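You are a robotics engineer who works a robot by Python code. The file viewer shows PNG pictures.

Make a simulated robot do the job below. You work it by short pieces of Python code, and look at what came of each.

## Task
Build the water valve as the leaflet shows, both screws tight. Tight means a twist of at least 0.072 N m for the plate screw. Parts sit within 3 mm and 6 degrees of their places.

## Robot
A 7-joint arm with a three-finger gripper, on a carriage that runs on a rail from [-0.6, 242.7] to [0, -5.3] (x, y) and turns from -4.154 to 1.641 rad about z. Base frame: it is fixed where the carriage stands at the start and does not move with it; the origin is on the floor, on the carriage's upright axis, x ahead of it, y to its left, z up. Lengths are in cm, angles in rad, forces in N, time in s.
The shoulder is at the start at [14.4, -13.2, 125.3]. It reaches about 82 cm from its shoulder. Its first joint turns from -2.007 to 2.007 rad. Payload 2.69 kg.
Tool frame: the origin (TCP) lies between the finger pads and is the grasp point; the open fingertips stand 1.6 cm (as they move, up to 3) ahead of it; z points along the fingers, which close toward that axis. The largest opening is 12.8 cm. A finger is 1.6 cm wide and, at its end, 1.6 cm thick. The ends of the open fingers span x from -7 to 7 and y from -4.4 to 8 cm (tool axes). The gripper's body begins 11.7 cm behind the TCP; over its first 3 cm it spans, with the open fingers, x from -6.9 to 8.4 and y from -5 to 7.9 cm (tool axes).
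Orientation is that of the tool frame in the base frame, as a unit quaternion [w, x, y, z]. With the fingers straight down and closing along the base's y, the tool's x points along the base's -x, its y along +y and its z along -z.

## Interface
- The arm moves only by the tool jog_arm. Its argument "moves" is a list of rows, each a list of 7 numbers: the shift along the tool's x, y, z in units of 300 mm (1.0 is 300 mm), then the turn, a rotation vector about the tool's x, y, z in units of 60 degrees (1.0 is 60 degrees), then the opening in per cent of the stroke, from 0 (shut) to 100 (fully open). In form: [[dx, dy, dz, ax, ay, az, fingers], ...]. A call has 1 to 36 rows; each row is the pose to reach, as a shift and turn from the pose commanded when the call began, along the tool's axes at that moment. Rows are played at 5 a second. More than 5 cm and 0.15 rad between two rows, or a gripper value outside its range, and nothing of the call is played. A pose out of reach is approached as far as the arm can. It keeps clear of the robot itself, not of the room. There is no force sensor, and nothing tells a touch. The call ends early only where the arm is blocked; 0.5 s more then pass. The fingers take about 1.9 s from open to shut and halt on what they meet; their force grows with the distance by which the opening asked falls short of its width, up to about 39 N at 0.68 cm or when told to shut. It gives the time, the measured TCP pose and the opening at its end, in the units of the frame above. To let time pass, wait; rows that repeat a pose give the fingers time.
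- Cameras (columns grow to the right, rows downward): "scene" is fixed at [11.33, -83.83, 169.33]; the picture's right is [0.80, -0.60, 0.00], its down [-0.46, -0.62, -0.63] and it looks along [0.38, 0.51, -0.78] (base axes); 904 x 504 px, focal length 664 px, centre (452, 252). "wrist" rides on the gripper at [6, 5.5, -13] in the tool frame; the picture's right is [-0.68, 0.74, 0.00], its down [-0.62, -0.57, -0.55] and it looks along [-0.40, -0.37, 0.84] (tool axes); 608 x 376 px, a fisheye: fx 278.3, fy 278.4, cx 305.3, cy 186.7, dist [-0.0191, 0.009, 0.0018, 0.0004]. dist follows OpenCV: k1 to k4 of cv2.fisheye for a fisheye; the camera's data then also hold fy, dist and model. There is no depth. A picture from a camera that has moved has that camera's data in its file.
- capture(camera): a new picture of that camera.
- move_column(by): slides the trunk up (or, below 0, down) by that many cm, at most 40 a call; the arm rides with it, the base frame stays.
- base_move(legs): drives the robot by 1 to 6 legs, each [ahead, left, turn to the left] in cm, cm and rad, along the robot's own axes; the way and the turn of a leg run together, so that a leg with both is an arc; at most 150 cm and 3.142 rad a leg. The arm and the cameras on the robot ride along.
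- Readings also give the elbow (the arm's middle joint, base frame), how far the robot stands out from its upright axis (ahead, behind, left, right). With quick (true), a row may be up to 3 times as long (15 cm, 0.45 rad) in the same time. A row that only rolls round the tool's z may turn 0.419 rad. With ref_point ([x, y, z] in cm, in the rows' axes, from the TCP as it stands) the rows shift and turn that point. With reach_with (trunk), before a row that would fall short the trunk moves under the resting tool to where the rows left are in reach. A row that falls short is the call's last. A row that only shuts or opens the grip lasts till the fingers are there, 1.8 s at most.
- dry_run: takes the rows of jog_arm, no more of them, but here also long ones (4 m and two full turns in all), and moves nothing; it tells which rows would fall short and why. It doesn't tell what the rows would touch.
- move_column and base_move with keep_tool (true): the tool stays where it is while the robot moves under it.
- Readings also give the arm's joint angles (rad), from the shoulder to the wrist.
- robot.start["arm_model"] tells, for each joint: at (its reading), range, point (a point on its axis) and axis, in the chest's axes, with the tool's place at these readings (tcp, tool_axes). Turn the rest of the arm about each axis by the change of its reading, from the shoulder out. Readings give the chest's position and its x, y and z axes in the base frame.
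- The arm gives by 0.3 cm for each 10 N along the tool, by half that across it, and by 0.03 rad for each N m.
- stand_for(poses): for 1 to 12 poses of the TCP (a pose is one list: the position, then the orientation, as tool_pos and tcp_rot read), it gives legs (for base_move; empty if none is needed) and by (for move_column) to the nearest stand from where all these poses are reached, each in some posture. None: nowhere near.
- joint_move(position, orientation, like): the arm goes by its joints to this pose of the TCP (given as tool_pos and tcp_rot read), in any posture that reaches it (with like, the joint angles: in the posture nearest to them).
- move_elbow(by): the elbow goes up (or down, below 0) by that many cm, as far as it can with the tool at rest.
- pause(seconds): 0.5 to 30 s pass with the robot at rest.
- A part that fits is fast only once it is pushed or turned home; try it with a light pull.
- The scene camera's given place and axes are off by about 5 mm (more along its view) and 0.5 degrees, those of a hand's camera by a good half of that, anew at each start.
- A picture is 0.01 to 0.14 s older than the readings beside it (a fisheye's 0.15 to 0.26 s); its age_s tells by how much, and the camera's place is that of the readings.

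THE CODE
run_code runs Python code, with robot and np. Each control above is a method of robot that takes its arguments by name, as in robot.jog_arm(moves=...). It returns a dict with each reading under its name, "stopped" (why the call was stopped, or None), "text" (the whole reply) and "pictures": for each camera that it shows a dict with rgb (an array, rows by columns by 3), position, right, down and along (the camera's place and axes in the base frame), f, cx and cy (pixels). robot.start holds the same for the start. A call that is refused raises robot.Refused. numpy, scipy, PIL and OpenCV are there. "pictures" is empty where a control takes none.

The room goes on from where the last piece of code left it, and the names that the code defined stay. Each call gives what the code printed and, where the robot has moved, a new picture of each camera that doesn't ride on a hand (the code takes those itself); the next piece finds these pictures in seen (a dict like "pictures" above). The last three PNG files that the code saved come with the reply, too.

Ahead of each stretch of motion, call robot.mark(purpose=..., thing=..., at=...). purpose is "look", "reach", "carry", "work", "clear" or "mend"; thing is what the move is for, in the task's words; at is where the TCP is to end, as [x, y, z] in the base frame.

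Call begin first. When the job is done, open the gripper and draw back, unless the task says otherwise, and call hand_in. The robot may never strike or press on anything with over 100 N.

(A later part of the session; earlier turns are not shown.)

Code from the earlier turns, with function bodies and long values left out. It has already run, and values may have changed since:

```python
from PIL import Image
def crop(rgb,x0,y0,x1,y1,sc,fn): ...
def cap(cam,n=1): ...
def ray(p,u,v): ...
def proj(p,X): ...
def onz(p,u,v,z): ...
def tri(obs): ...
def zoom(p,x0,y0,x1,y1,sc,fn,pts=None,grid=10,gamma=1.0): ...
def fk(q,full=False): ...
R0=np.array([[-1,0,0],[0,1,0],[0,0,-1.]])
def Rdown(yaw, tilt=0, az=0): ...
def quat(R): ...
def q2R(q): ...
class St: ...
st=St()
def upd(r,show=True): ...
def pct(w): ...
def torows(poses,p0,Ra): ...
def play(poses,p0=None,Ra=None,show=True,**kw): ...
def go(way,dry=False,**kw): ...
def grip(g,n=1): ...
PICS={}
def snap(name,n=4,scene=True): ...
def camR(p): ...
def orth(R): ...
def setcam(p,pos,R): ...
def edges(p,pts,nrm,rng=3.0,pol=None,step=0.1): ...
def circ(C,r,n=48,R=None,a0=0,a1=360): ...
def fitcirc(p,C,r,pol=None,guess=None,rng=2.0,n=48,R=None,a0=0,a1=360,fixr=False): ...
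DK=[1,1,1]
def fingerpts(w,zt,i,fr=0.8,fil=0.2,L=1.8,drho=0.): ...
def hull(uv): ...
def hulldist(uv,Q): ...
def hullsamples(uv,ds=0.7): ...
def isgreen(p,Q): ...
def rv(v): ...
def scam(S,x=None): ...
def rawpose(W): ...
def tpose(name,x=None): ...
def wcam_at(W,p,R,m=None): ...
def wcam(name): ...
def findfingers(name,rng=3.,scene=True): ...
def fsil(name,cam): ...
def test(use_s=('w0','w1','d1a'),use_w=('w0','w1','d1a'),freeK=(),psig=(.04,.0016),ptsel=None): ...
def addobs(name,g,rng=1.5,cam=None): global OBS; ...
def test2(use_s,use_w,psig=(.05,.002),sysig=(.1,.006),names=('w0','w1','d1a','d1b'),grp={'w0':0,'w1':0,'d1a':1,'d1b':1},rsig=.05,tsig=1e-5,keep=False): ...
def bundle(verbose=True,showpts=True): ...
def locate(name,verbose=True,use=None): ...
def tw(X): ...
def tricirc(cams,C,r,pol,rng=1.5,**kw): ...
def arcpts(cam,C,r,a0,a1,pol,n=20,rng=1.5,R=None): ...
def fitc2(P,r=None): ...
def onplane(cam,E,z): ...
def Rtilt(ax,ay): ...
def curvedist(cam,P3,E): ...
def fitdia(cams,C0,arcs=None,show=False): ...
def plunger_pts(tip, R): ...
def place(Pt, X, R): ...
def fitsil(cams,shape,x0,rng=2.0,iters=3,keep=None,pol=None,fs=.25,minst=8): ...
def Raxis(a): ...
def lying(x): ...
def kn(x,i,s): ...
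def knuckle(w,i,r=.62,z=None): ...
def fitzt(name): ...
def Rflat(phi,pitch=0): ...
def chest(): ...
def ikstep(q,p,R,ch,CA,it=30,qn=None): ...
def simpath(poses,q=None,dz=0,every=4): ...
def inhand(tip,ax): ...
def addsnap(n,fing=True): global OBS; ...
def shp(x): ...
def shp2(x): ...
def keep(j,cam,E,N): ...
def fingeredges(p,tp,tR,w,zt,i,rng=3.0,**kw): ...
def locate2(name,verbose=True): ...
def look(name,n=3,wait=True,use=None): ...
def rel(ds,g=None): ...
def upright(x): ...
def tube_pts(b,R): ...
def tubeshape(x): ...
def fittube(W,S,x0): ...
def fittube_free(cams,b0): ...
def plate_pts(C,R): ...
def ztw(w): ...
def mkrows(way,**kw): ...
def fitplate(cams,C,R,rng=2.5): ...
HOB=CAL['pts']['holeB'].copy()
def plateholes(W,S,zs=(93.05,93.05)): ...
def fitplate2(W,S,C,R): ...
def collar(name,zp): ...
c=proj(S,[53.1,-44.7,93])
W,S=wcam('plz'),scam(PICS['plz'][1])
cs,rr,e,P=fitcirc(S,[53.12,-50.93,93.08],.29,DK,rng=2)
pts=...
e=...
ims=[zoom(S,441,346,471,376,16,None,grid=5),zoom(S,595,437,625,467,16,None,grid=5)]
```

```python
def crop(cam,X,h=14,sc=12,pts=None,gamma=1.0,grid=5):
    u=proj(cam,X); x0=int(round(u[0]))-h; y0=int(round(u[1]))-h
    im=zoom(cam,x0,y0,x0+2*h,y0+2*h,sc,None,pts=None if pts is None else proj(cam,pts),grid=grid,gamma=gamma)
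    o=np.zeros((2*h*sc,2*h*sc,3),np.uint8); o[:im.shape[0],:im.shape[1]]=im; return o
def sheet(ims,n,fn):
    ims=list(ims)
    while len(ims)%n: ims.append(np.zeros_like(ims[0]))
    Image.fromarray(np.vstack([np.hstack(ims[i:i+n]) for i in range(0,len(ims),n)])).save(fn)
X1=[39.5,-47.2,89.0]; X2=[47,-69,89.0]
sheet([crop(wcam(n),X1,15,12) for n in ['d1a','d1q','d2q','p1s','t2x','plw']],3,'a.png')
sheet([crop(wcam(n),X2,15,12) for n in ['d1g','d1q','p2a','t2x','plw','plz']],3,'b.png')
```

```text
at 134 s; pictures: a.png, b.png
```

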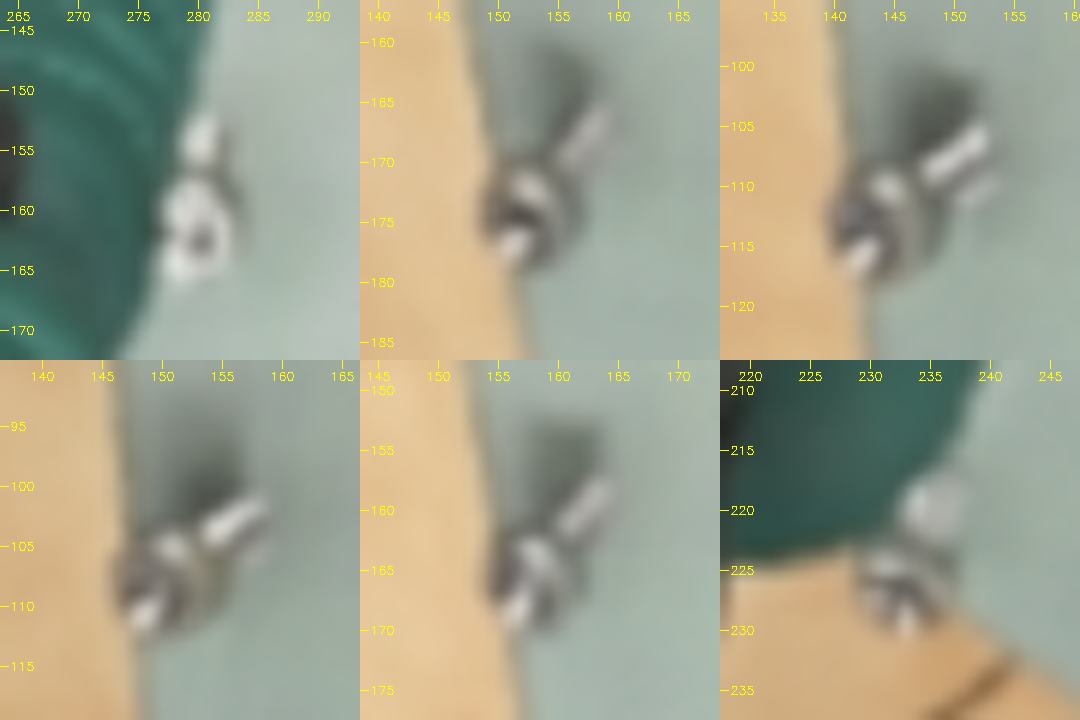

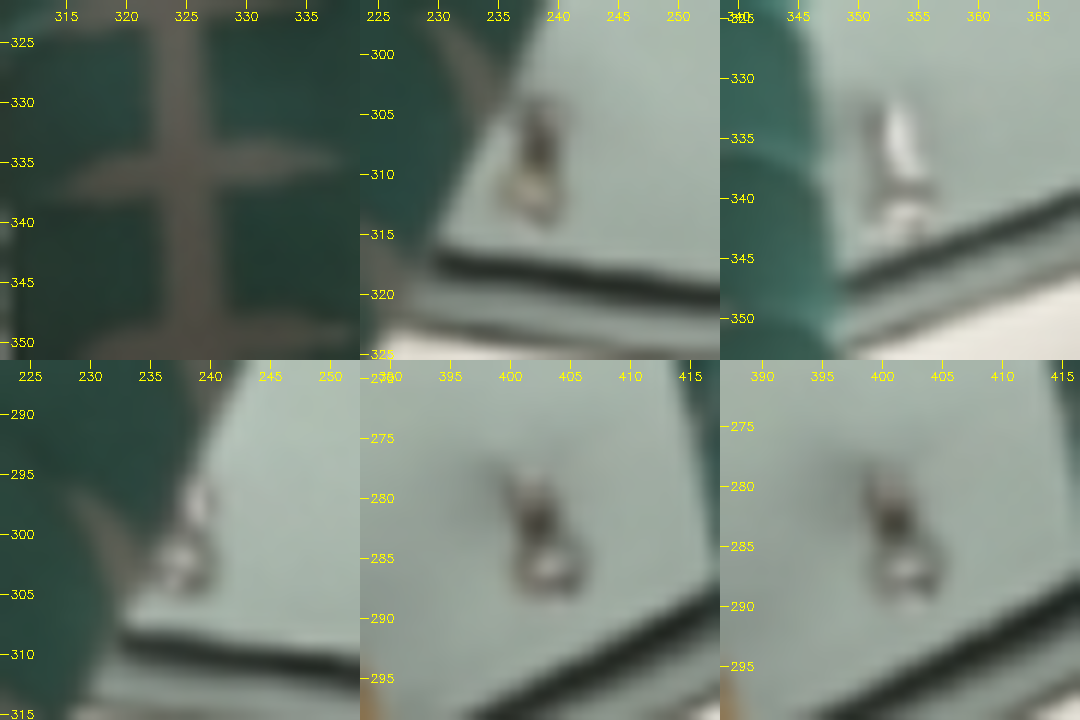

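```python
o1=[(S,456.3,359.3)]+[(wcam(n),u,v) for n,u,v in [('d1a',280.3,162.5),('d1q',152.3,174.8),('d2q',142.7,113.7),('p1s',149.0,108.8),('t2x',157.5,166.8),('plw',232.6,227.5)]]
o2=[(S,609.8,450.8)]+[(wcam(n),u,v) for n,u,v in [('plw',403.3,286.7),('plz',402.2,287.7),('d1q',237.8,313),('p2a',353.7,342.3)]]
A1,r1=tri(o1); A2,r2=tri(o2); print(A1,r1,A2,r2)
def screwpts(top,L=1.5,hh=.3,rh=.39,rs=.2,R=np.eye(3)):
    return np.asarray(top)+np.vstack([circ([0,0,0],rh,14),circ([0,0,-hh],rh,14),circ([0,0,-L],rs,8),[[0,0,0]]])@R.T
sheet([crop(wcam(n),X1,15,12,pts=screwpts(A1,L=A1[2]-88.02)) for n in ['d1a','d1q','d2q','p1s','plw']]+[crop(S,X1,15,12,pts=screwpts(A1,L=A1[2]-88.02))],3,'a.png')
sheet([crop(wcam(n),X2,15,12,pts=screwpts(A2,L=A2[2]-88.02)) for n in ['d1q','p2a','t2x','plw','plz']]+[crop(S,X2,15,12,pts=screwpts(A2,L=A2[2]-88.02))],3,'b.png')
```

```text
[ 39.52966517 -47.28868417  89.56405601] [0.083, 0.119, 0.077, 0.023, 0.058, 0.012, 0.011] [ 46.94455994 -68.90320534  89.47991896] [0.027, 0.05, 0.047, 0.026, 0.097]
at 134 s; pictures: a.png, b.png
```

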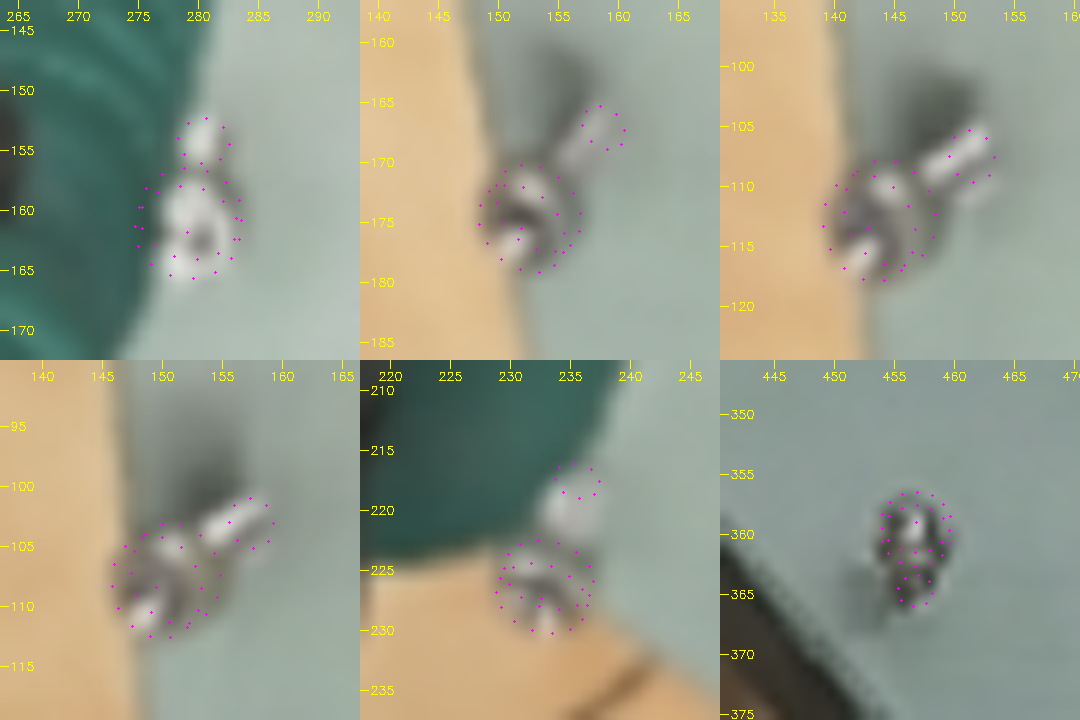

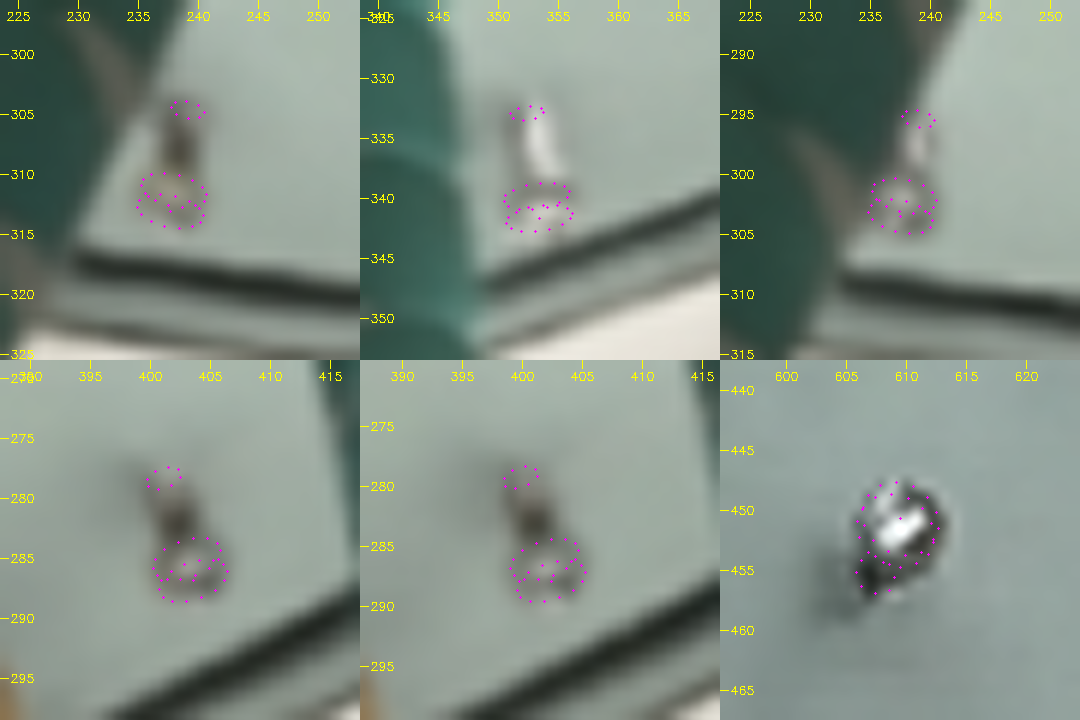

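```python
SC1=np.array([39.50,-47.29,89.53]); SC2=np.array([46.95,-68.92,89.53])
Rw=Rdown(-40)
p0=st.p.copy(); R0c=st.R.copy()
robot.mark(purpose='clear',thing='retaining plate',at=[52.2,-44.65,100.5])
play([(p0+[0,0,.15],R0c,pct(7.3))]*2+[(p0+[0,0,.4],R0c,pct(7.3))])
tgt=SC1+[0,0,ztw(2.0)+1.0]
robot.mark(purpose='reach',thing='screw',at=tgt.round(1).tolist())
p1=st.p.copy()
go([(p1+[0,0,3.6],R0c,None),(p1+[-1.5,-.3,4.8],Rdown(-85),None),([43,-46.5,99],Rdown(-50),pct(3)),(tgt+[0,0,1.5],Rw,pct(2.0)),(tgt,Rw,None)],vmax=2.6)
W,S=look('s1a')
zoom(W,230,100,390,260,6,'a.png',gamma=.8,pts=proj(W,screwpts(SC1)))
zoom(S,430,235,590,385,6,'b.png',gamma=.8)
```

```text
t 135.1 p [52.18, -44.62, 96.16] rot [-0.001, 0.707, 0.707, -0.001] w 7.24 q [-0.421, 0.419, 0.885, 1.356, -0.284, 1.054, 0.541] chest [0.12, -5.0, 120.33] stop None
t 137.8 p [39.54, -47.28, 93.32] rot [-0.003, 0.343, 0.939, 0.002] w 2.0 q [-0.241, 0.452, 0.744, 1.831, -0.173, 0.665, -0.428] chest [0.13, -5.0, 120.33] stop None
s1a est2 [ 39.527 -47.304  93.412] corr [ 0.0131 -0.0398 -0.0148  0.      0.0004 -0.0013] [30, 20, 38] cost 4.5
   feats {'bolt1': 0.15, 'bolt2': 0.12, 'bolt3': 0.14, 'w4': 0.09} axis [-0.0039  0.0038 -1.    ] w 2.0
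at 138 s; pictures: scene, a.png, b.png
```

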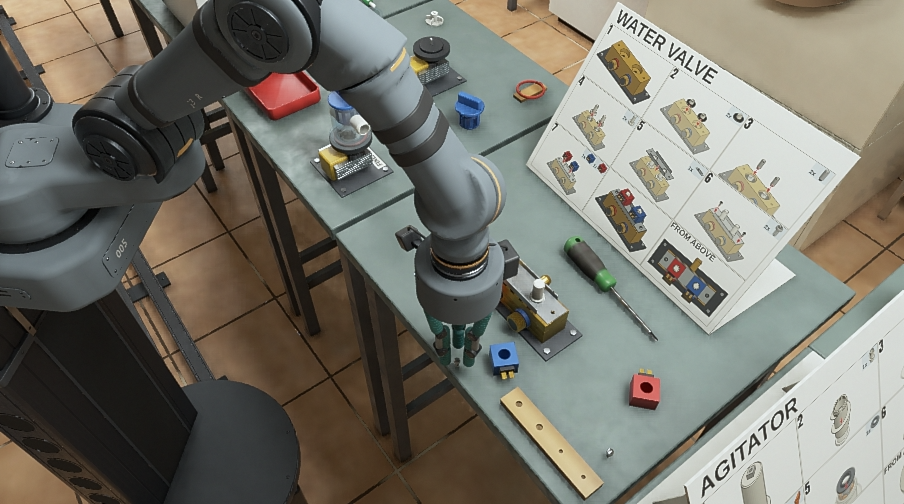

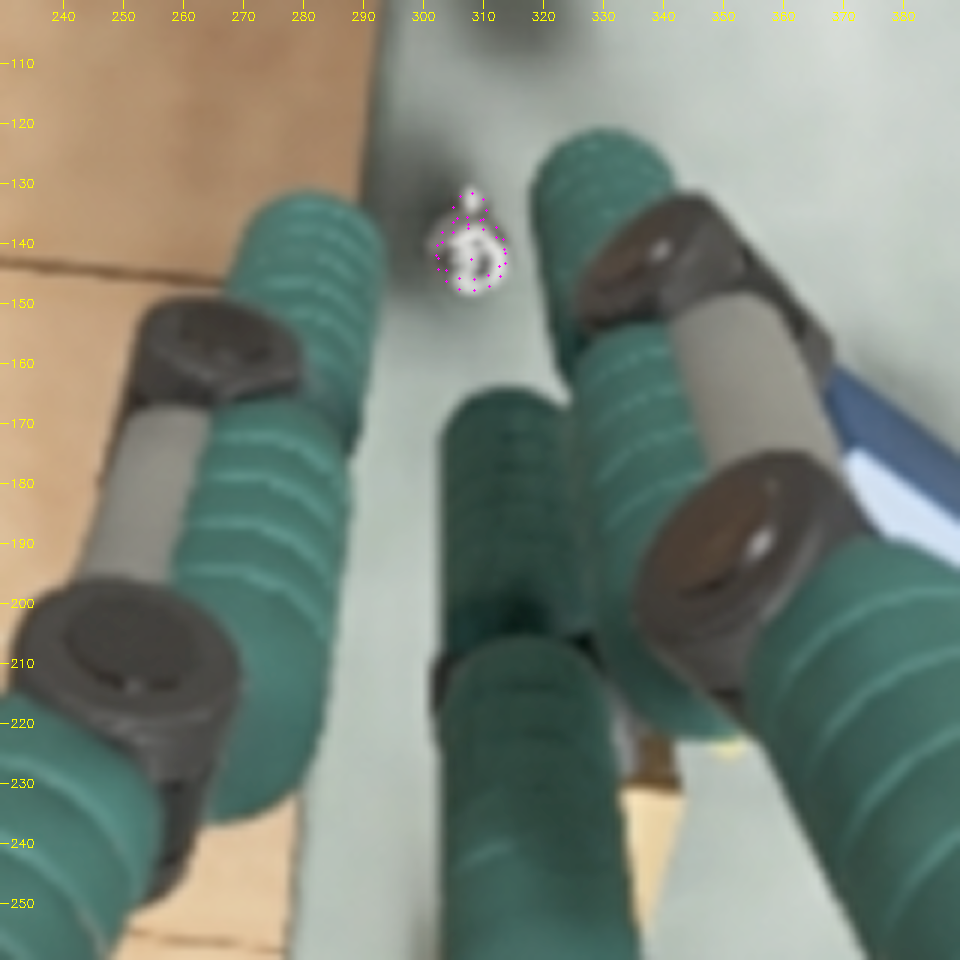

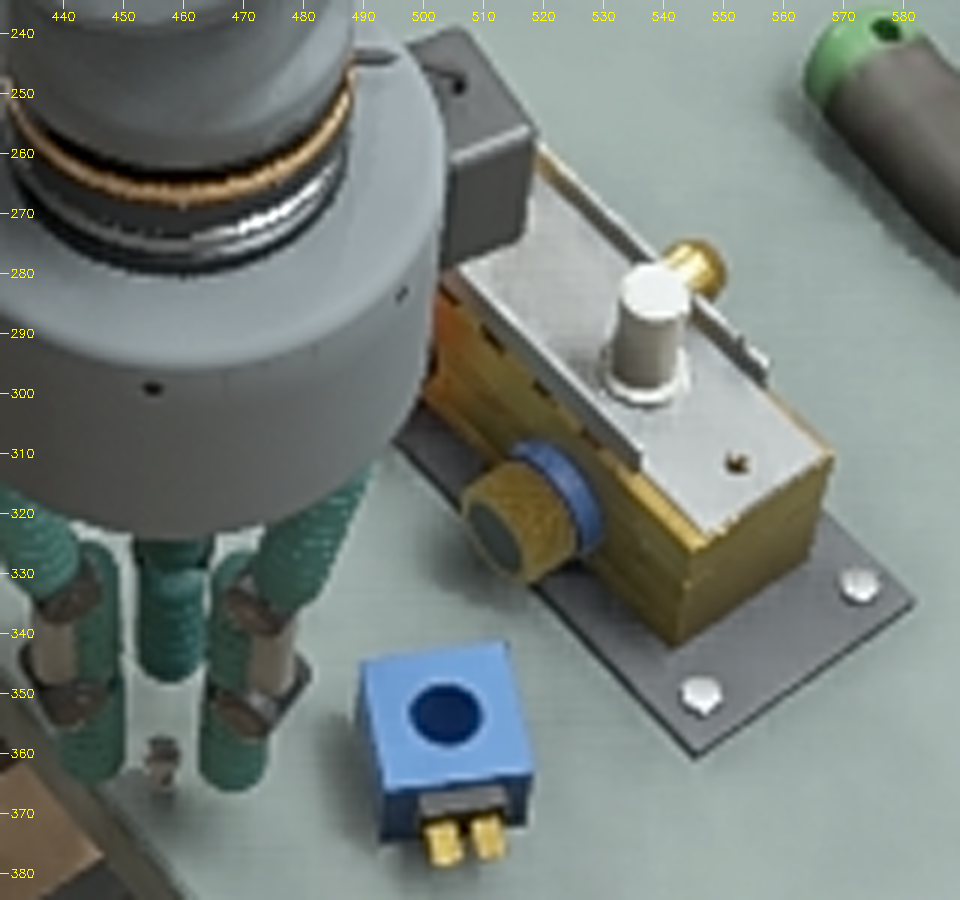

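```python
def headfit(cam,top,R=np.eye(3),rng=1.5,rh=.4,hh=.31):
    # silhouette of the head: returns image shift of the model
    P3=np.asarray(top)+np.vstack([circ([0,0,0],rh-.02,24),circ([0,0,-hh],rh,24)])@R.T
    return P3
SC1=np.array([39.485,-47.30,89.53])
tgt=np.array([SC1[0],SC1[1],89.53-.55+ztw(.8)])
robot.mark(purpose='reach',thing='screw',at=tgt.round(1).tolist())
go([(tgt,st.R,pct(1.5))],vmax=1.0)
W,S=look('s1b')
sheet([crop(W,SC1,24,10,pts=screwpts(SC1,1.51,.31,.4)),crop(S,SC1,24,10,pts=screwpts(SC1,1.51,.31,.4)),crop(W,SC1,24,10),crop(S,SC1,24,10)],2,'a.png')
print((SC1-st.p)@st.R)
```

```text
t 139.4 p [39.35, -47.27, 91.73] rot [0.0, 0.343, 0.939, 0.0] w 1.51 q [-0.246, 0.463, 0.784, 1.841, -0.155, 0.602, -0.414] chest [0.12, -4.98, 120.33] stop None
s1b est2 [ 39.432 -47.276  91.714] corr [-0.0078 -0.0171 -0.0084 -0.0002 -0.0005 -0.0022] [7, 11, 23] cost 8.0
   feats {'bolt1': 0.04, 'bolt2': 0.21, 'bolt3': 0.13, 'w4': 0.14} axis [ 0.0007  0.0003 -1.    ] w 1.51
[-0.05551033  0.01492159  2.18379387]
at 140 s; pictures: scene, a.png
```

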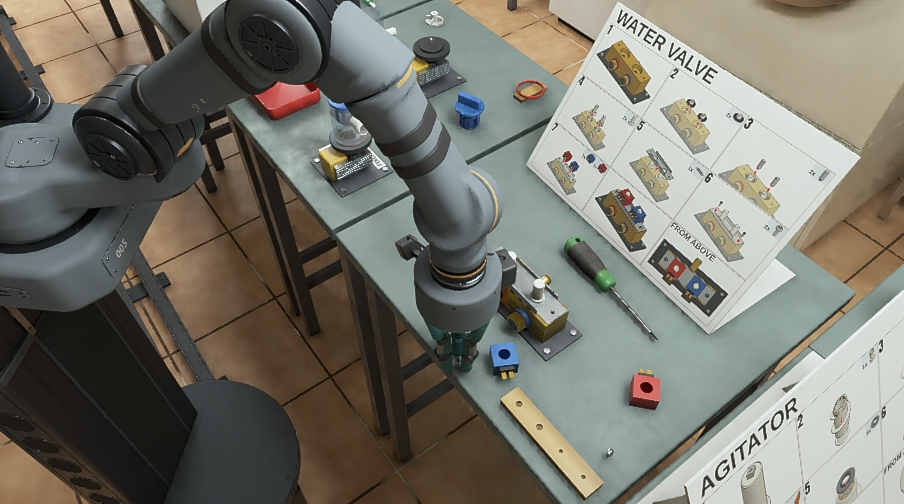

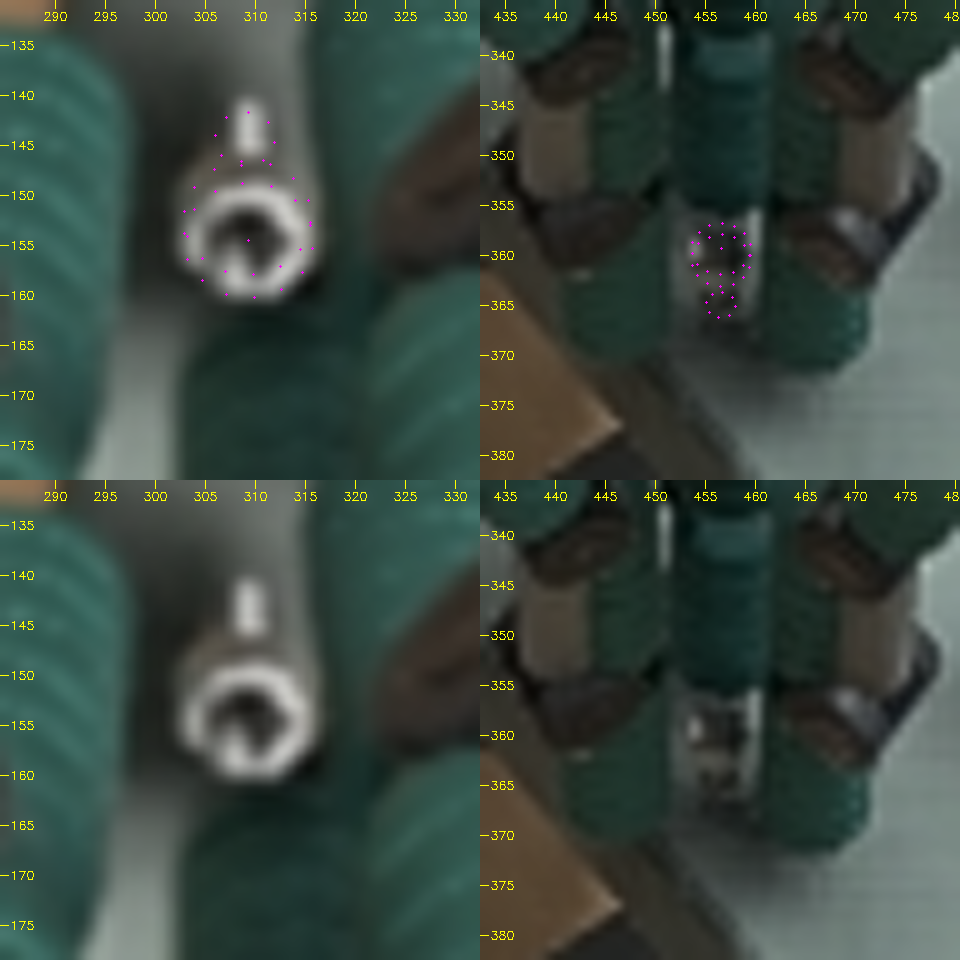

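```python
robot.mark(purpose='reach',thing='screw',at=st.p.round(1).tolist())
rel([[.04,-.02,0]]*2,g=pct(.4))
W,S=look('s1g')
top=tw([0,0,2.2])
sheet([crop(W,SC1,24,10,pts=screwpts(top,1.51,.31,.4)),crop(S,SC1,24,10,pts=screwpts(top,1.51,.31,.4)),crop(W,SC1,24,10,gamma=.7),crop(S,SC1,24,10,gamma=.7)],2,'a.png')
```

```text
t 140.9 p [39.57, -47.32, 91.66] rot [0.0, 0.343, 0.939, 0.0] w 0.86 q [-0.246, 0.459, 0.785, 1.834, -0.157, 0.607, -0.414] chest [0.12, -4.99, 120.33] stop None
s1g est2 [ 39.526 -47.334  91.712] corr [-0.0407 -0.0491  0.0451 -0.0005 -0.0013 -0.0025] [0, 4, 20] cost 4.9
   feats {'bolt1': 0.02, 'bolt2': 0.08, 'bolt3': 0.09, 'w4': 0.09} axis [ 0.0009 -0.     -1.    ] w 0.86
at 141 s; pictures: scene, a.png
```

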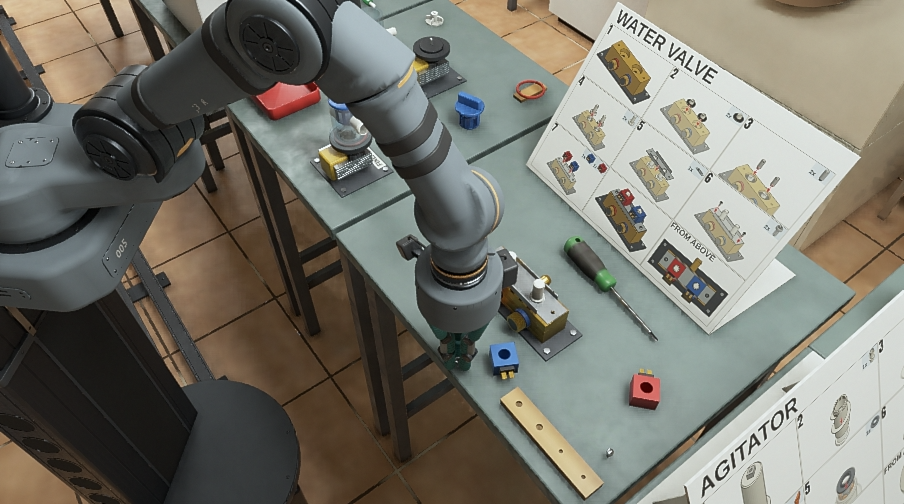

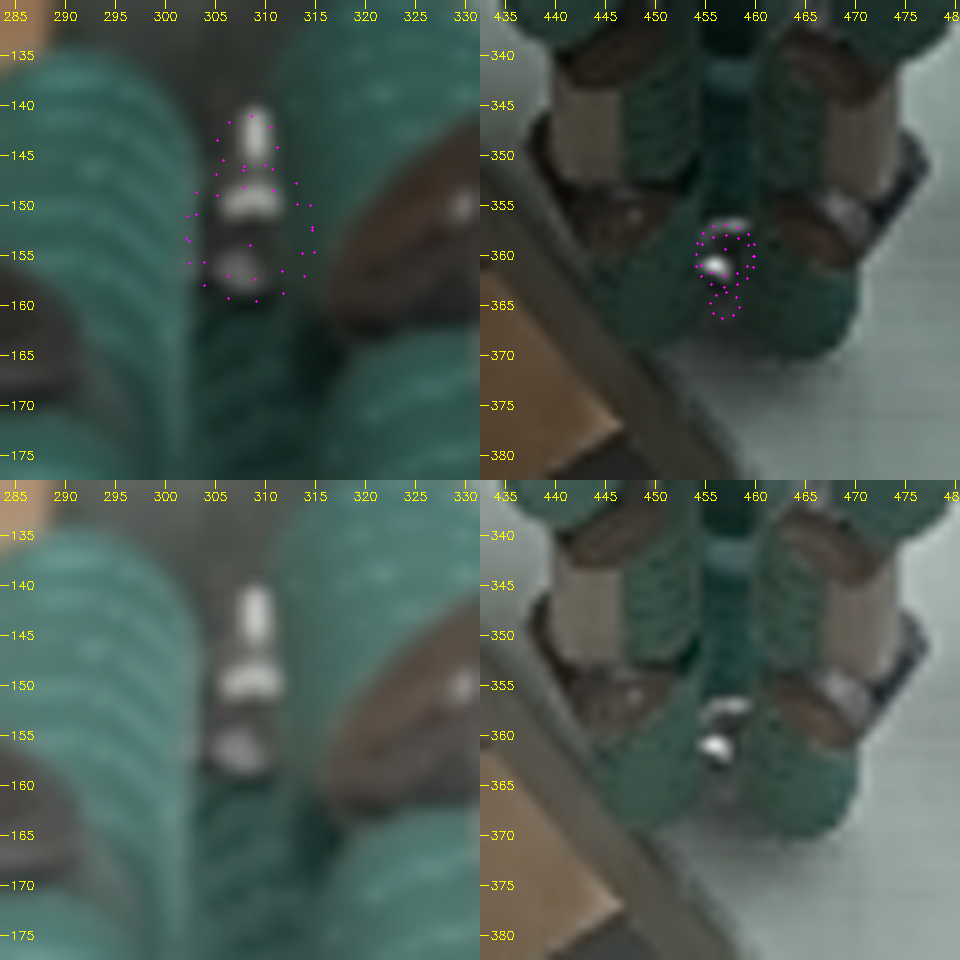

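```python
TIP=np.array([0,0,3.70])
tgt=np.array([HOB[0],HOB[1]-.01,93.13+.45+TIP[2]])
robot.mark(purpose='carry',thing='screw',at=tgt.round(1).tolist())
p1=st.p.copy()
go([(p1+[0,0,2.5],Rw,None),([42.5,-49,97.8],Rw,None),([50,-50.9,98.8],Rw,None),(tgt+[0,0,1.0],Rw,None),(tgt,Rw,None)],vmax=2.4)
W,S=look('s1p')
def sview(W,S,fn='a.png',H=None,h=20,sc=12):
    H=HOB if H is None else H
    top=tw([0,0,TIP[2]-1.51]); Rs=st.R@np.diag([1,-1,-1.])
    pts=np.vstack([screwpts(top,1.51,.31,.4,R=Rs),circ([H[0],H[1],93.13],.29,16)])
    X=[H[0],H[1],93.9]
    sheet([crop(W,X,h,sc,pts=pts),crop(S,X,h,sc,pts=pts),crop(W,X,h,sc,gamma=.7),crop(S,X,h,sc,gamma=.7)],2,fn)
sview(W,S); print(tw(TIP),tw(TIP)-HOB)
```

```text
t 144.0 p [53.21, -50.98, 97.22] rot [0.0, 0.34, 0.94, 0.001] w 0.86 q [-0.161, 0.159, 1.018, 1.018, -0.367, 1.309, -0.419] chest [0.12, -5.0, 120.33] stop None
s1p est2 [ 53.172 -50.83   97.237] corr [-0.0441  0.069   0.0053 -0.0005  0.0027  0.0007] [7, 20, 20] cost 12.9
   feats {'blue': 0.17, 'bolt2': 0.23, 'w1': 0.13, 'w2': 0.19, 'w3': 0.28, 'w4': 0.03} axis [-0.0024  0.001  -1.    ] w 0.86
[ 53.16286691 -50.8268065   93.53739708] [0.03557199 0.06700109 0.60903747]
at 144 s; pictures: scene, a.png
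```

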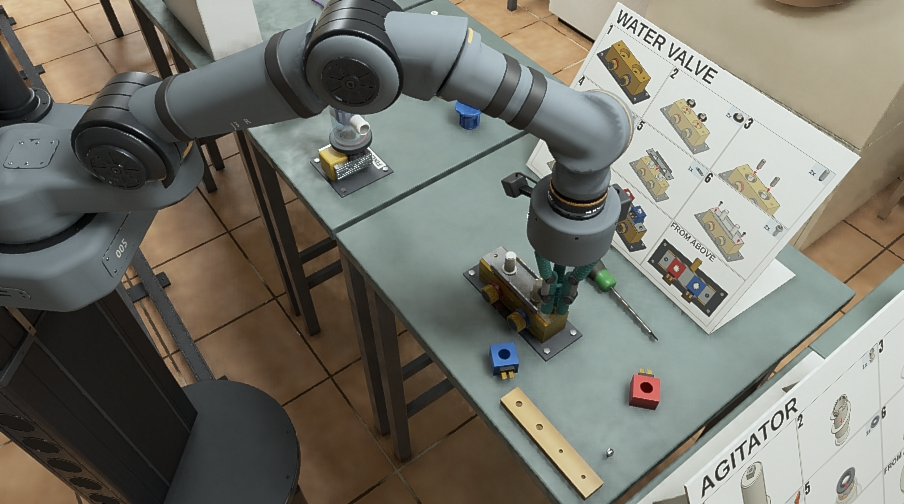

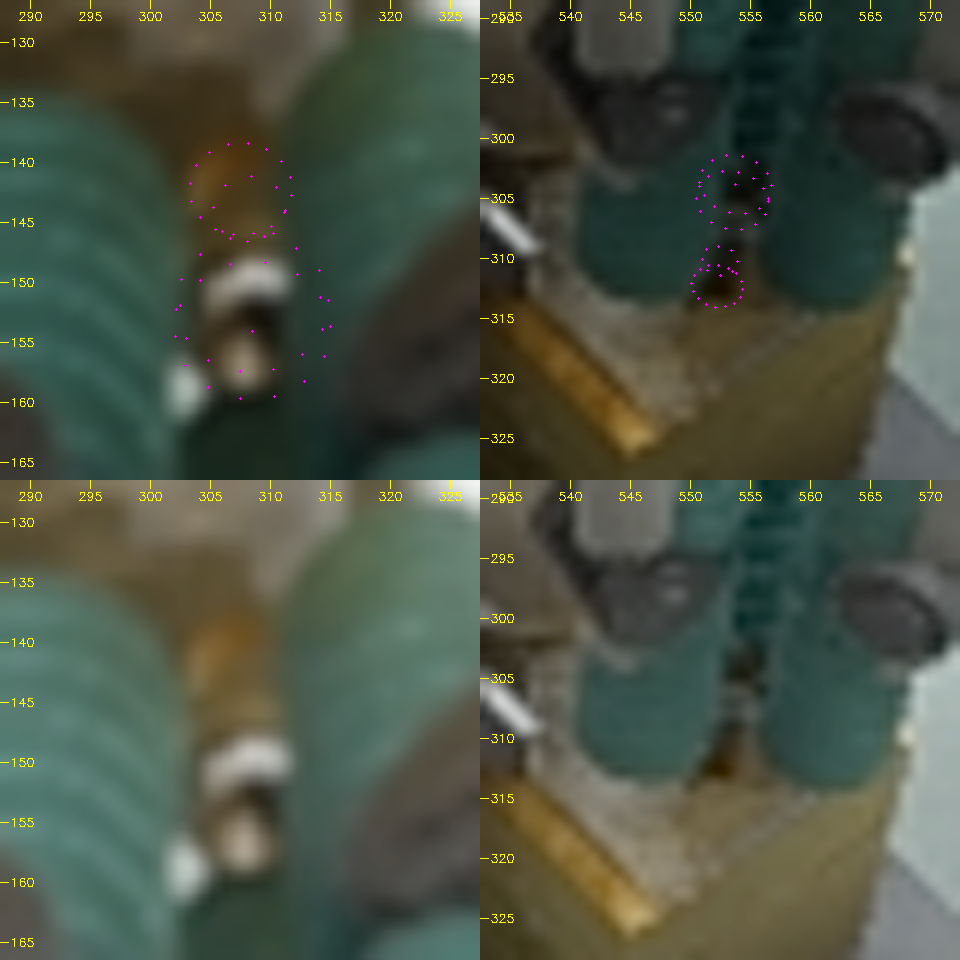

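```python
d=HOB-tw(TIP)
robot.mark(purpose='carry',thing='screw',at=[53.1,-50.9,96.5])
rel([[d[0],d[1],-.1],[d[0],d[1],-.28]])
W,S=look('s1q'); sview(W,S); print(tw(TIP),tw(TIP)-HOB)
```

```text
t 145.1 p [53.05, -50.98, 96.88] rot [0.0, 0.34, 0.94, 0.001] w 0.86 q [-0.161, 0.161, 1.019, 1.023, -0.363, 1.297, -0.417] chest [0.12, -5.0, 120.33] stop None
s1q est2 [ 53.103 -50.975  97.004] corr [-0.0128  0.0123  0.0262  0.0005  0.0014 -0.0008] [6, 22, 22] cost 11.5
   feats {'blue': 0.35, 'w1': 0.11, 'w2': 0.1, 'w3': 0.21, 'w4': 0.1} axis [-0.002   0.0018 -1.    ] w 0.86
[ 53.09555987 -50.96831248  93.30408846] [-0.03173505 -0.07450489  0.37572885]
at 146 s; pictures: scene, a.png
```

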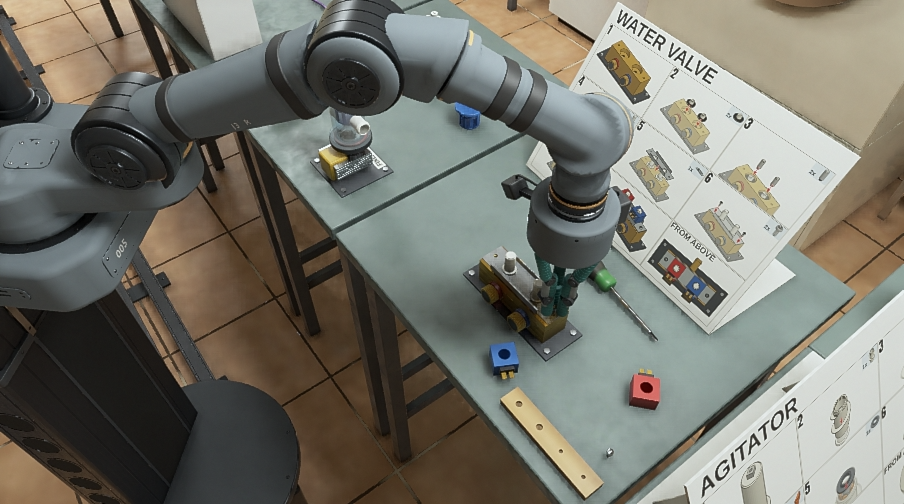

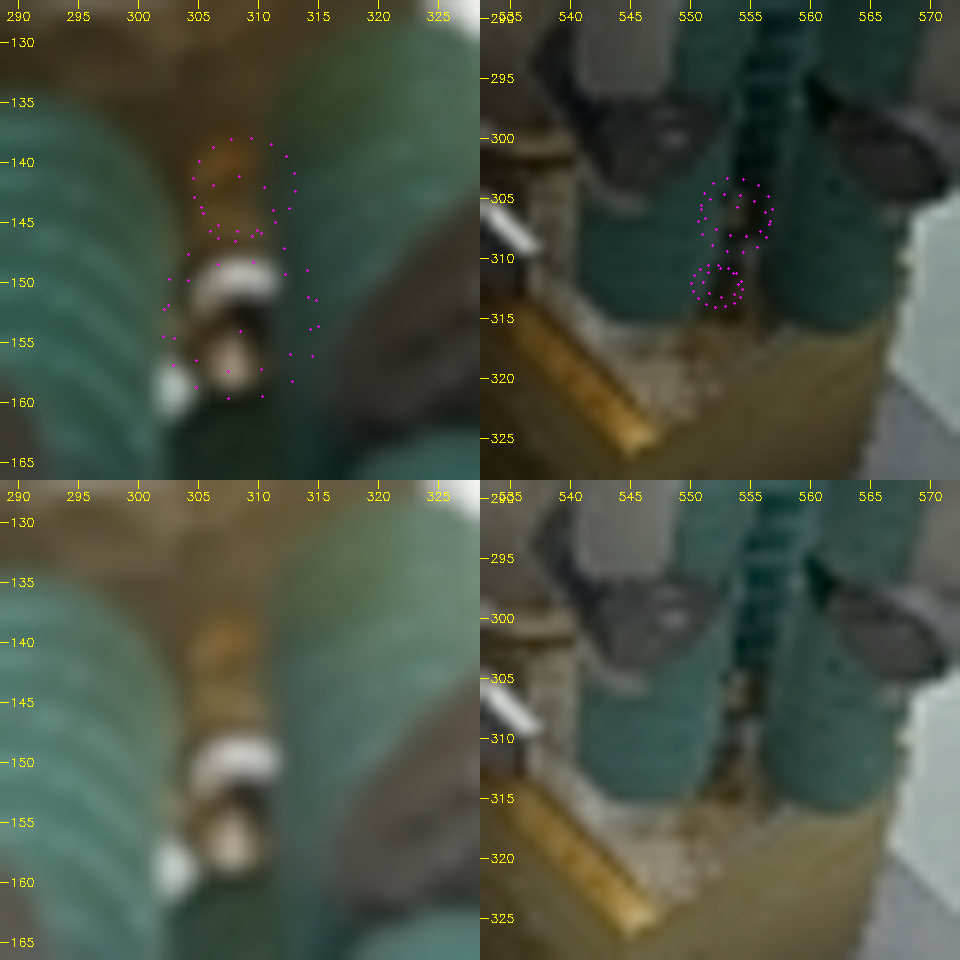

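```python
robot.mark(purpose='carry',thing='screw',at=[53.1,-50.9,96.45])
rel([[.02,.045,-.08],[.02,.045,-.3],[.02,.045,-.55]])
W,S=look('s1r'); sview(W,S); print(tw(TIP),tw(TIP)-HOB)
```

```text
t 146.7 p [53.13, -50.84, 96.36] rot [0.0, 0.34, 0.94, 0.001] w 0.86 q [-0.162, 0.162, 1.03, 1.026, -0.358, 1.281, -0.412] chest [0.12, -4.99, 120.33] stop None
s1r est2 [ 53.169 -50.947  96.402] corr [-0.001  -0.1162  0.0196  0.0001  0.0023 -0.0008] [3, 21, 25] cost 19.5
   feats {'blue': 0.47, 'w1': 0.24, 'w2': 0.12, 'w3': 0.23, 'w4': 0.19} axis [-0.0029  0.0014 -1.    ] w 0.86
[ 53.15798336 -50.94179732  92.70160898] [ 0.03068844 -0.04798973 -0.22675063]
at 147 s; pictures: scene, a.png
```

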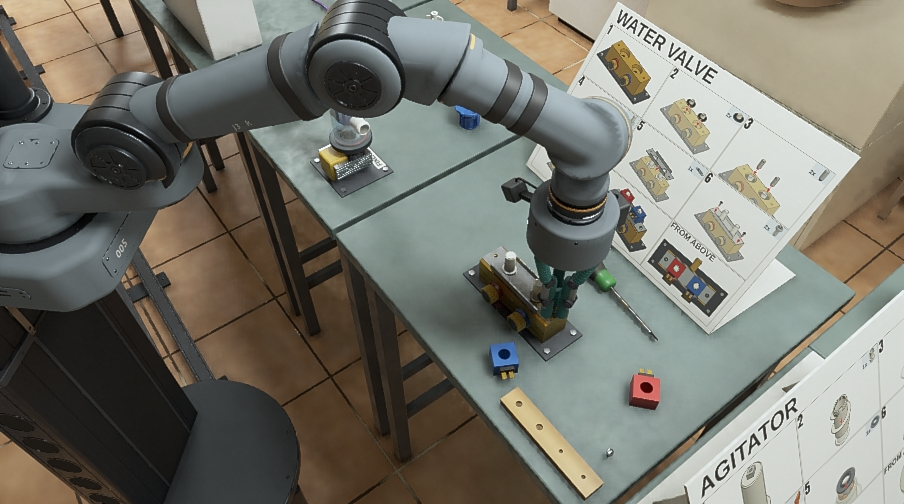

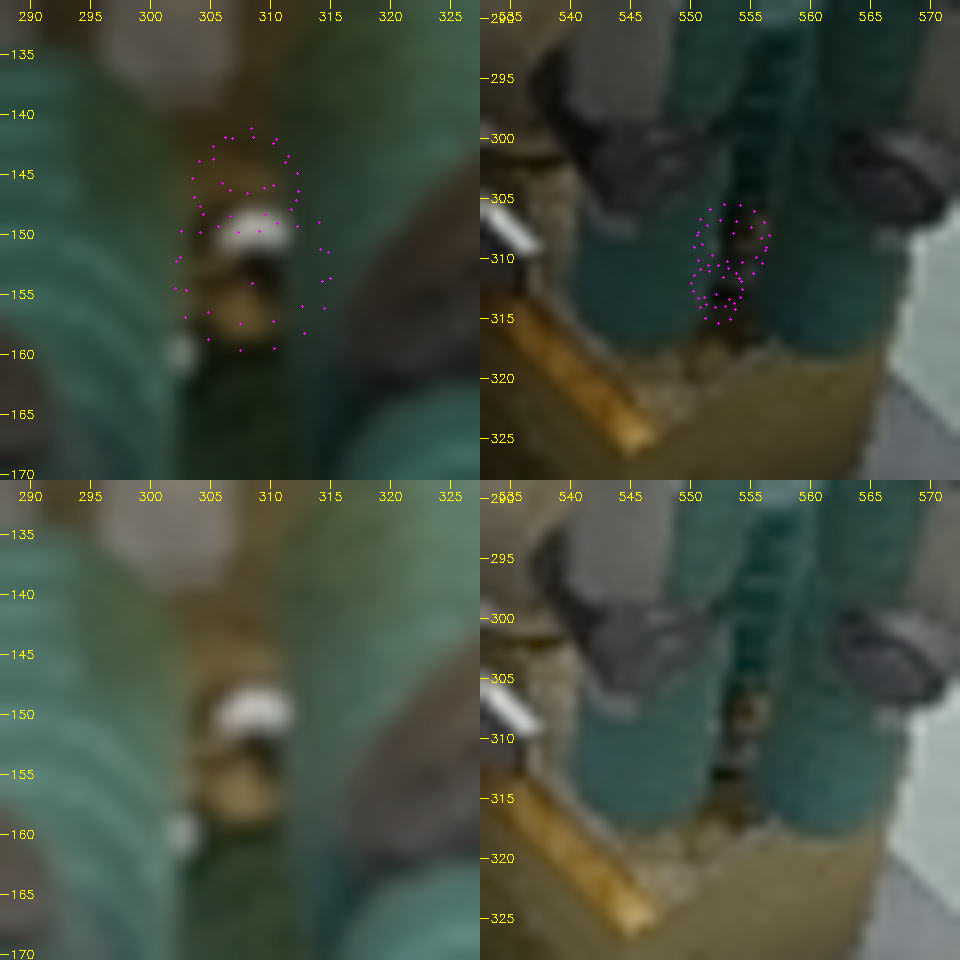

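```python
robot.mark(purpose='carry',thing='screw',at=[53.1,-50.9,96.05])
rel([[-.01,.02,-.18],[-.01,.02,-.35]])
W,S=look('s1s'); sview(W,S); print(tw(TIP),tw(TIP)-HOB)
```

```text
t 147.7 p [53.06, -50.91, 96.18] rot [0.0, 0.34, 0.94, 0.001] w 0.86 q [-0.164, 0.164, 1.033, 1.028, -0.354, 1.272, -0.408] chest [0.11, -4.99, 120.33] stop None
s1s est2 [ 53.127 -50.935  96.149] corr [-0.0151 -0.0393  0.0182  0.0001  0.0018 -0.0002] [4, 25, 24] cost 19.0
   feats {'blue': 0.49, 'w1': 0.11, 'w2': 0.1, 'w3': 0.08, 'w4': 0.2} axis [-0.0008  0.0012 -1.    ] w 0.86
[ 53.12436351 -50.9305847   92.4492573 ] [-0.00293141 -0.03677711 -0.47910231]
at 148 s; pictures: scene, a.png
```

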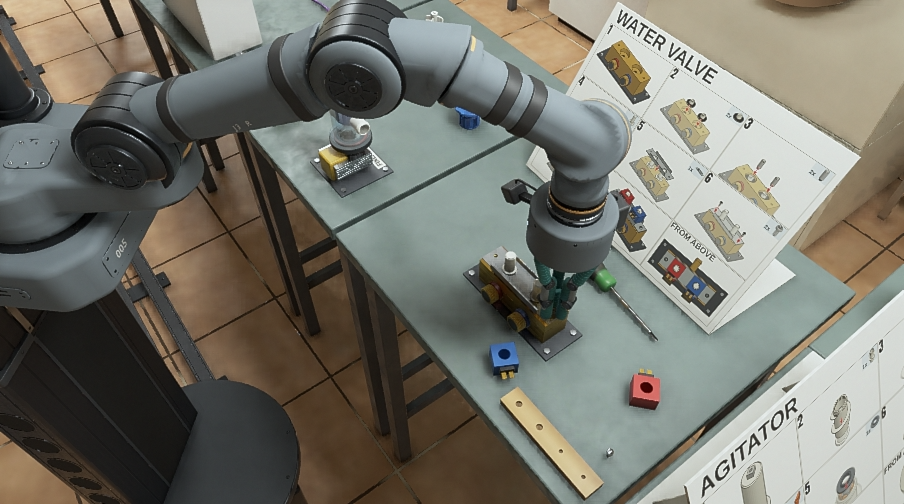

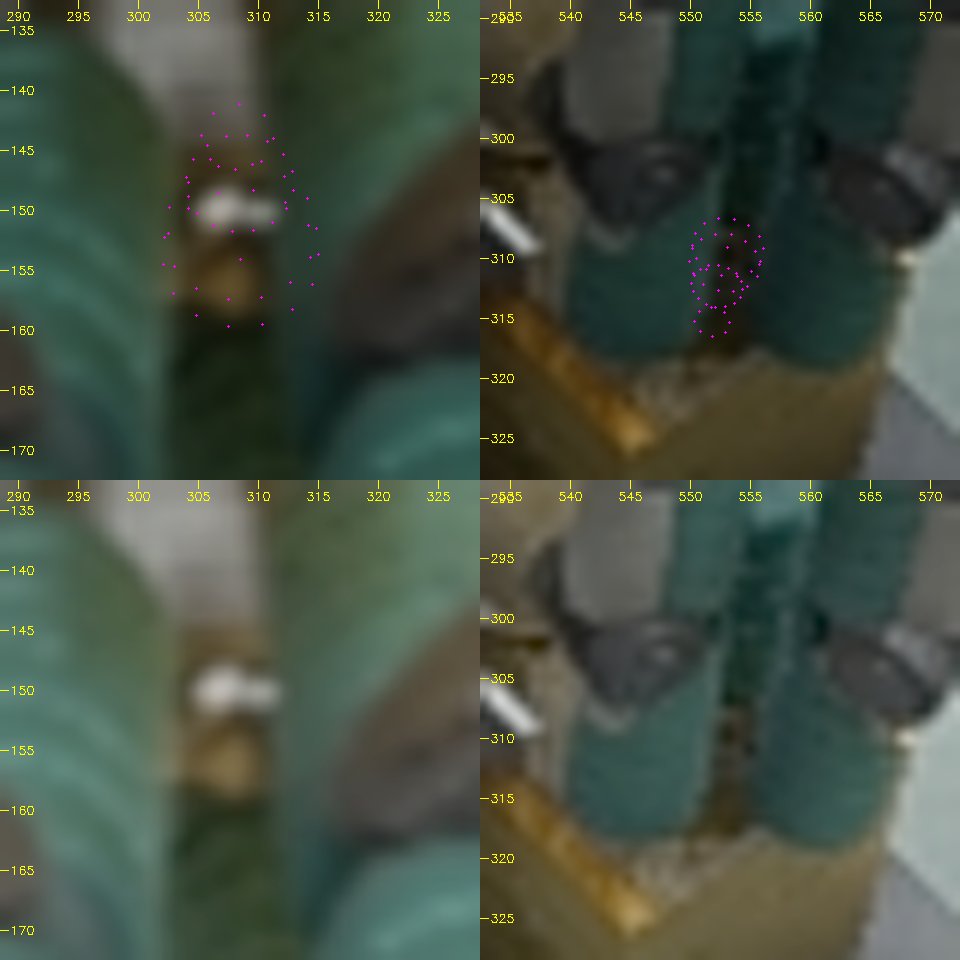

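```python
U=np.pi/3
def rows_(seq):
    """seq: (dx,dy,dz [cm, tool axes], roll [rad], w [cm])"""
    rows=[[a/30,b/30,c/30,0,0,r/U,pct(w)] for a,b,c,r,w in seq]
    r=robot.jog_arm(moves=rows); st.g=rows[-1][6]; upd(r)
    if r['stopped']: print(r['text'])
    return r
def ease(total,vmax=0.41,first=0.5):
    n=int(np.ceil(abs(total)/vmax+ (1-first)*2)); v=np.ones(n); v[0]=v[-1]=first
    return np.cumsum(v)/v.sum()
robot.mark(purpose='work',thing='screw',at=[53.1,-50.9,96.1])
A=2.8-st.q[6]
r=rows_([(0,0,.04*s,A*s,.4) for s in ease(A)])
W,S=look('s1t'); sview(W,S); print(tw(TIP),tw(TIP)-HOB)
print(robot.start['arm_model'])
```

```text
t 150.4 p [53.05, -50.92, 96.14] rot [-0.001, 0.928, -0.373, -0.001] w 0.86 q [-0.52, 0.625, 1.159, 0.747, -0.424, 1.471, 2.627] chest [0.02, -5.02, 120.09] stop None
s1t est2 [ 53.107 -50.902  96.107] corr [ 0.0725 -0.0355 -0.0327 -0.0029 -0.001  -0.0004] [26, 16, 11] cost 17.9
   feats {'blue': 0.17, 'bolt2': 0.13, 'bolt4': 0.47, 'w1': 0.08, 'w2': 0.02} axis [-0.0014  0.0003 -1.    ] w 0.84
[ 53.10169155 -50.90142042  92.40674051] [-0.02560337 -0.00761283 -0.52161911]
{'at': [1.00356, 0.11903, 0.04363, 1.82928, -0.43895, 1.50727, -1.56137], 'range': [[-1.95477, 1.95477], [-2.35619, 2.35619], [-0.31416, 2.70526], [0.03491, 2.56563], [-2.86234, 2.86234], [-2.86234, 2.86234], [-3.00197, 3.00197]], 'point': [[6.0, 0.0, -10.0], [14.44, -13.24, -2.0], [14.44, -13.24, 0.0], [16.5, -17.53, 28.54], [20.04, -24.89, 29.67], [26.59, -38.53, 24.96], [26.59, -38.53, 17.96]], 'axis': [[0.0, 0.0, -1.0], [0.0, 0.0, -1.0], [0.9012, 0.4333, 0.0], [0.9012, 0.4333, 0.0], [0.4137, -0.8604, -0.2976], [0.8659, 0.008, -0.5001], [0.0, -0.0002, -1.0]], 'slides': [False, False, False, False, False, False, False], 'tcp': [26.59, -38.53, -3.04], 'tool_axes': [[-1.0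, 0.0001, 0.0], [0.0001, 1.0, -0.0002], [0.0, -0.0002, -1.0]]}
at 151 s; pictures: scene, a.png
```

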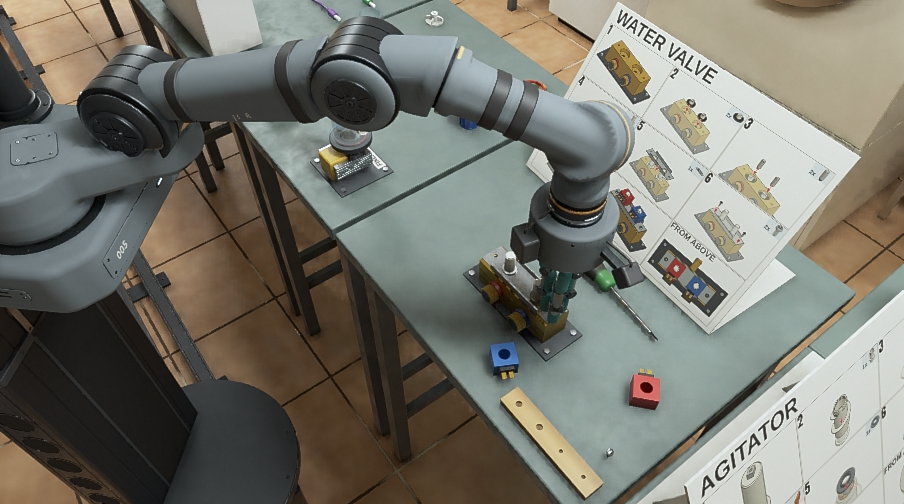

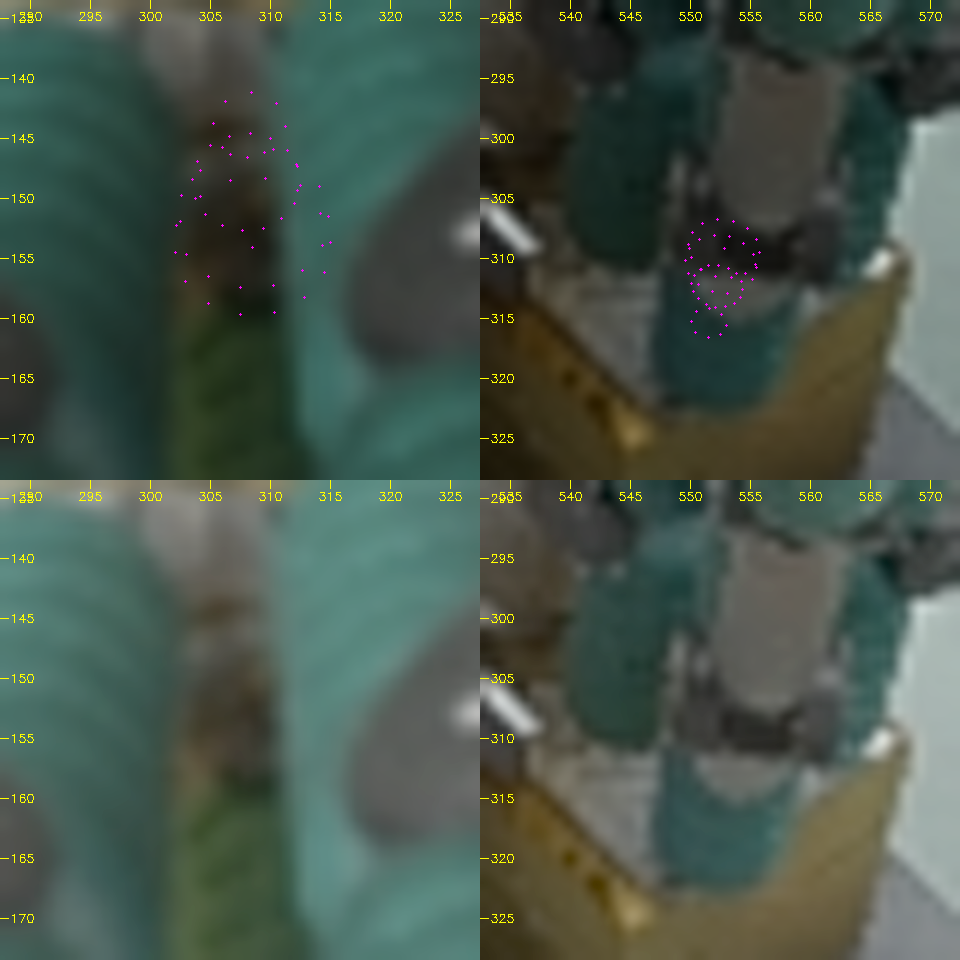

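```python
def yawof(R): 
    M=R@R0.T; return np.degrees(np.arctan2(M[1,0],M[0,0]))
print(yawof(st.R))
robot.mark(purpose='work',thing='screw',at=[53.1,-50.9,97.1])
B=np.radians(330)
seq=[(0,0,-.05,0,1.2),(0,0,-.5,0,1.2),(0,0,-1.0,0,1.2)]+[(0,0,-1.0,-B*s,1.2) for s in ease(B)]
r=rows_(seq)
W,S=look('s1u'); print(yawof(st.R))
def hview(W,S,H,ztop,fn='a.png',h=20,sc=12):
    X=[H[0],H[1],ztop]; pts=np.vstack([screwpts(X,ztop-93.13,.31,.4)])
    sheet([crop(W,X,h,sc,pts=pts),crop(S,X,h,sc,pts=pts),crop(W,X,h,sc,gamma=.7),crop(S,X,h,sc,gamma=.7)],2,fn)
hview(W,S,HOB,93.95)
```

```text
136.22728221025733
t 155.1 p [53.11, -50.82, 96.98] rot [0.001, 0.802, -0.597, 0.0] w 1.22 q [0.14, -0.237, 1.019, 1.005, -0.372, 1.316, -2.88] chest [0.05, -5.03, 120.05] stop None
s1u est2 [ 53.086 -50.938  97.035] corr [ 0.0817 -0.1144  0.0612  0.0003  0.0011 -0.0012] [28, 35, 0] cost 18.3
   feats {'blue': 0.12, 'bolt2': 0.72, 'bolt4': 0.31} axis [-0.0022 -0.0013 -1.    ] w 1.22
106.39745367767718
at 156 s; pictures: scene, a.png
```

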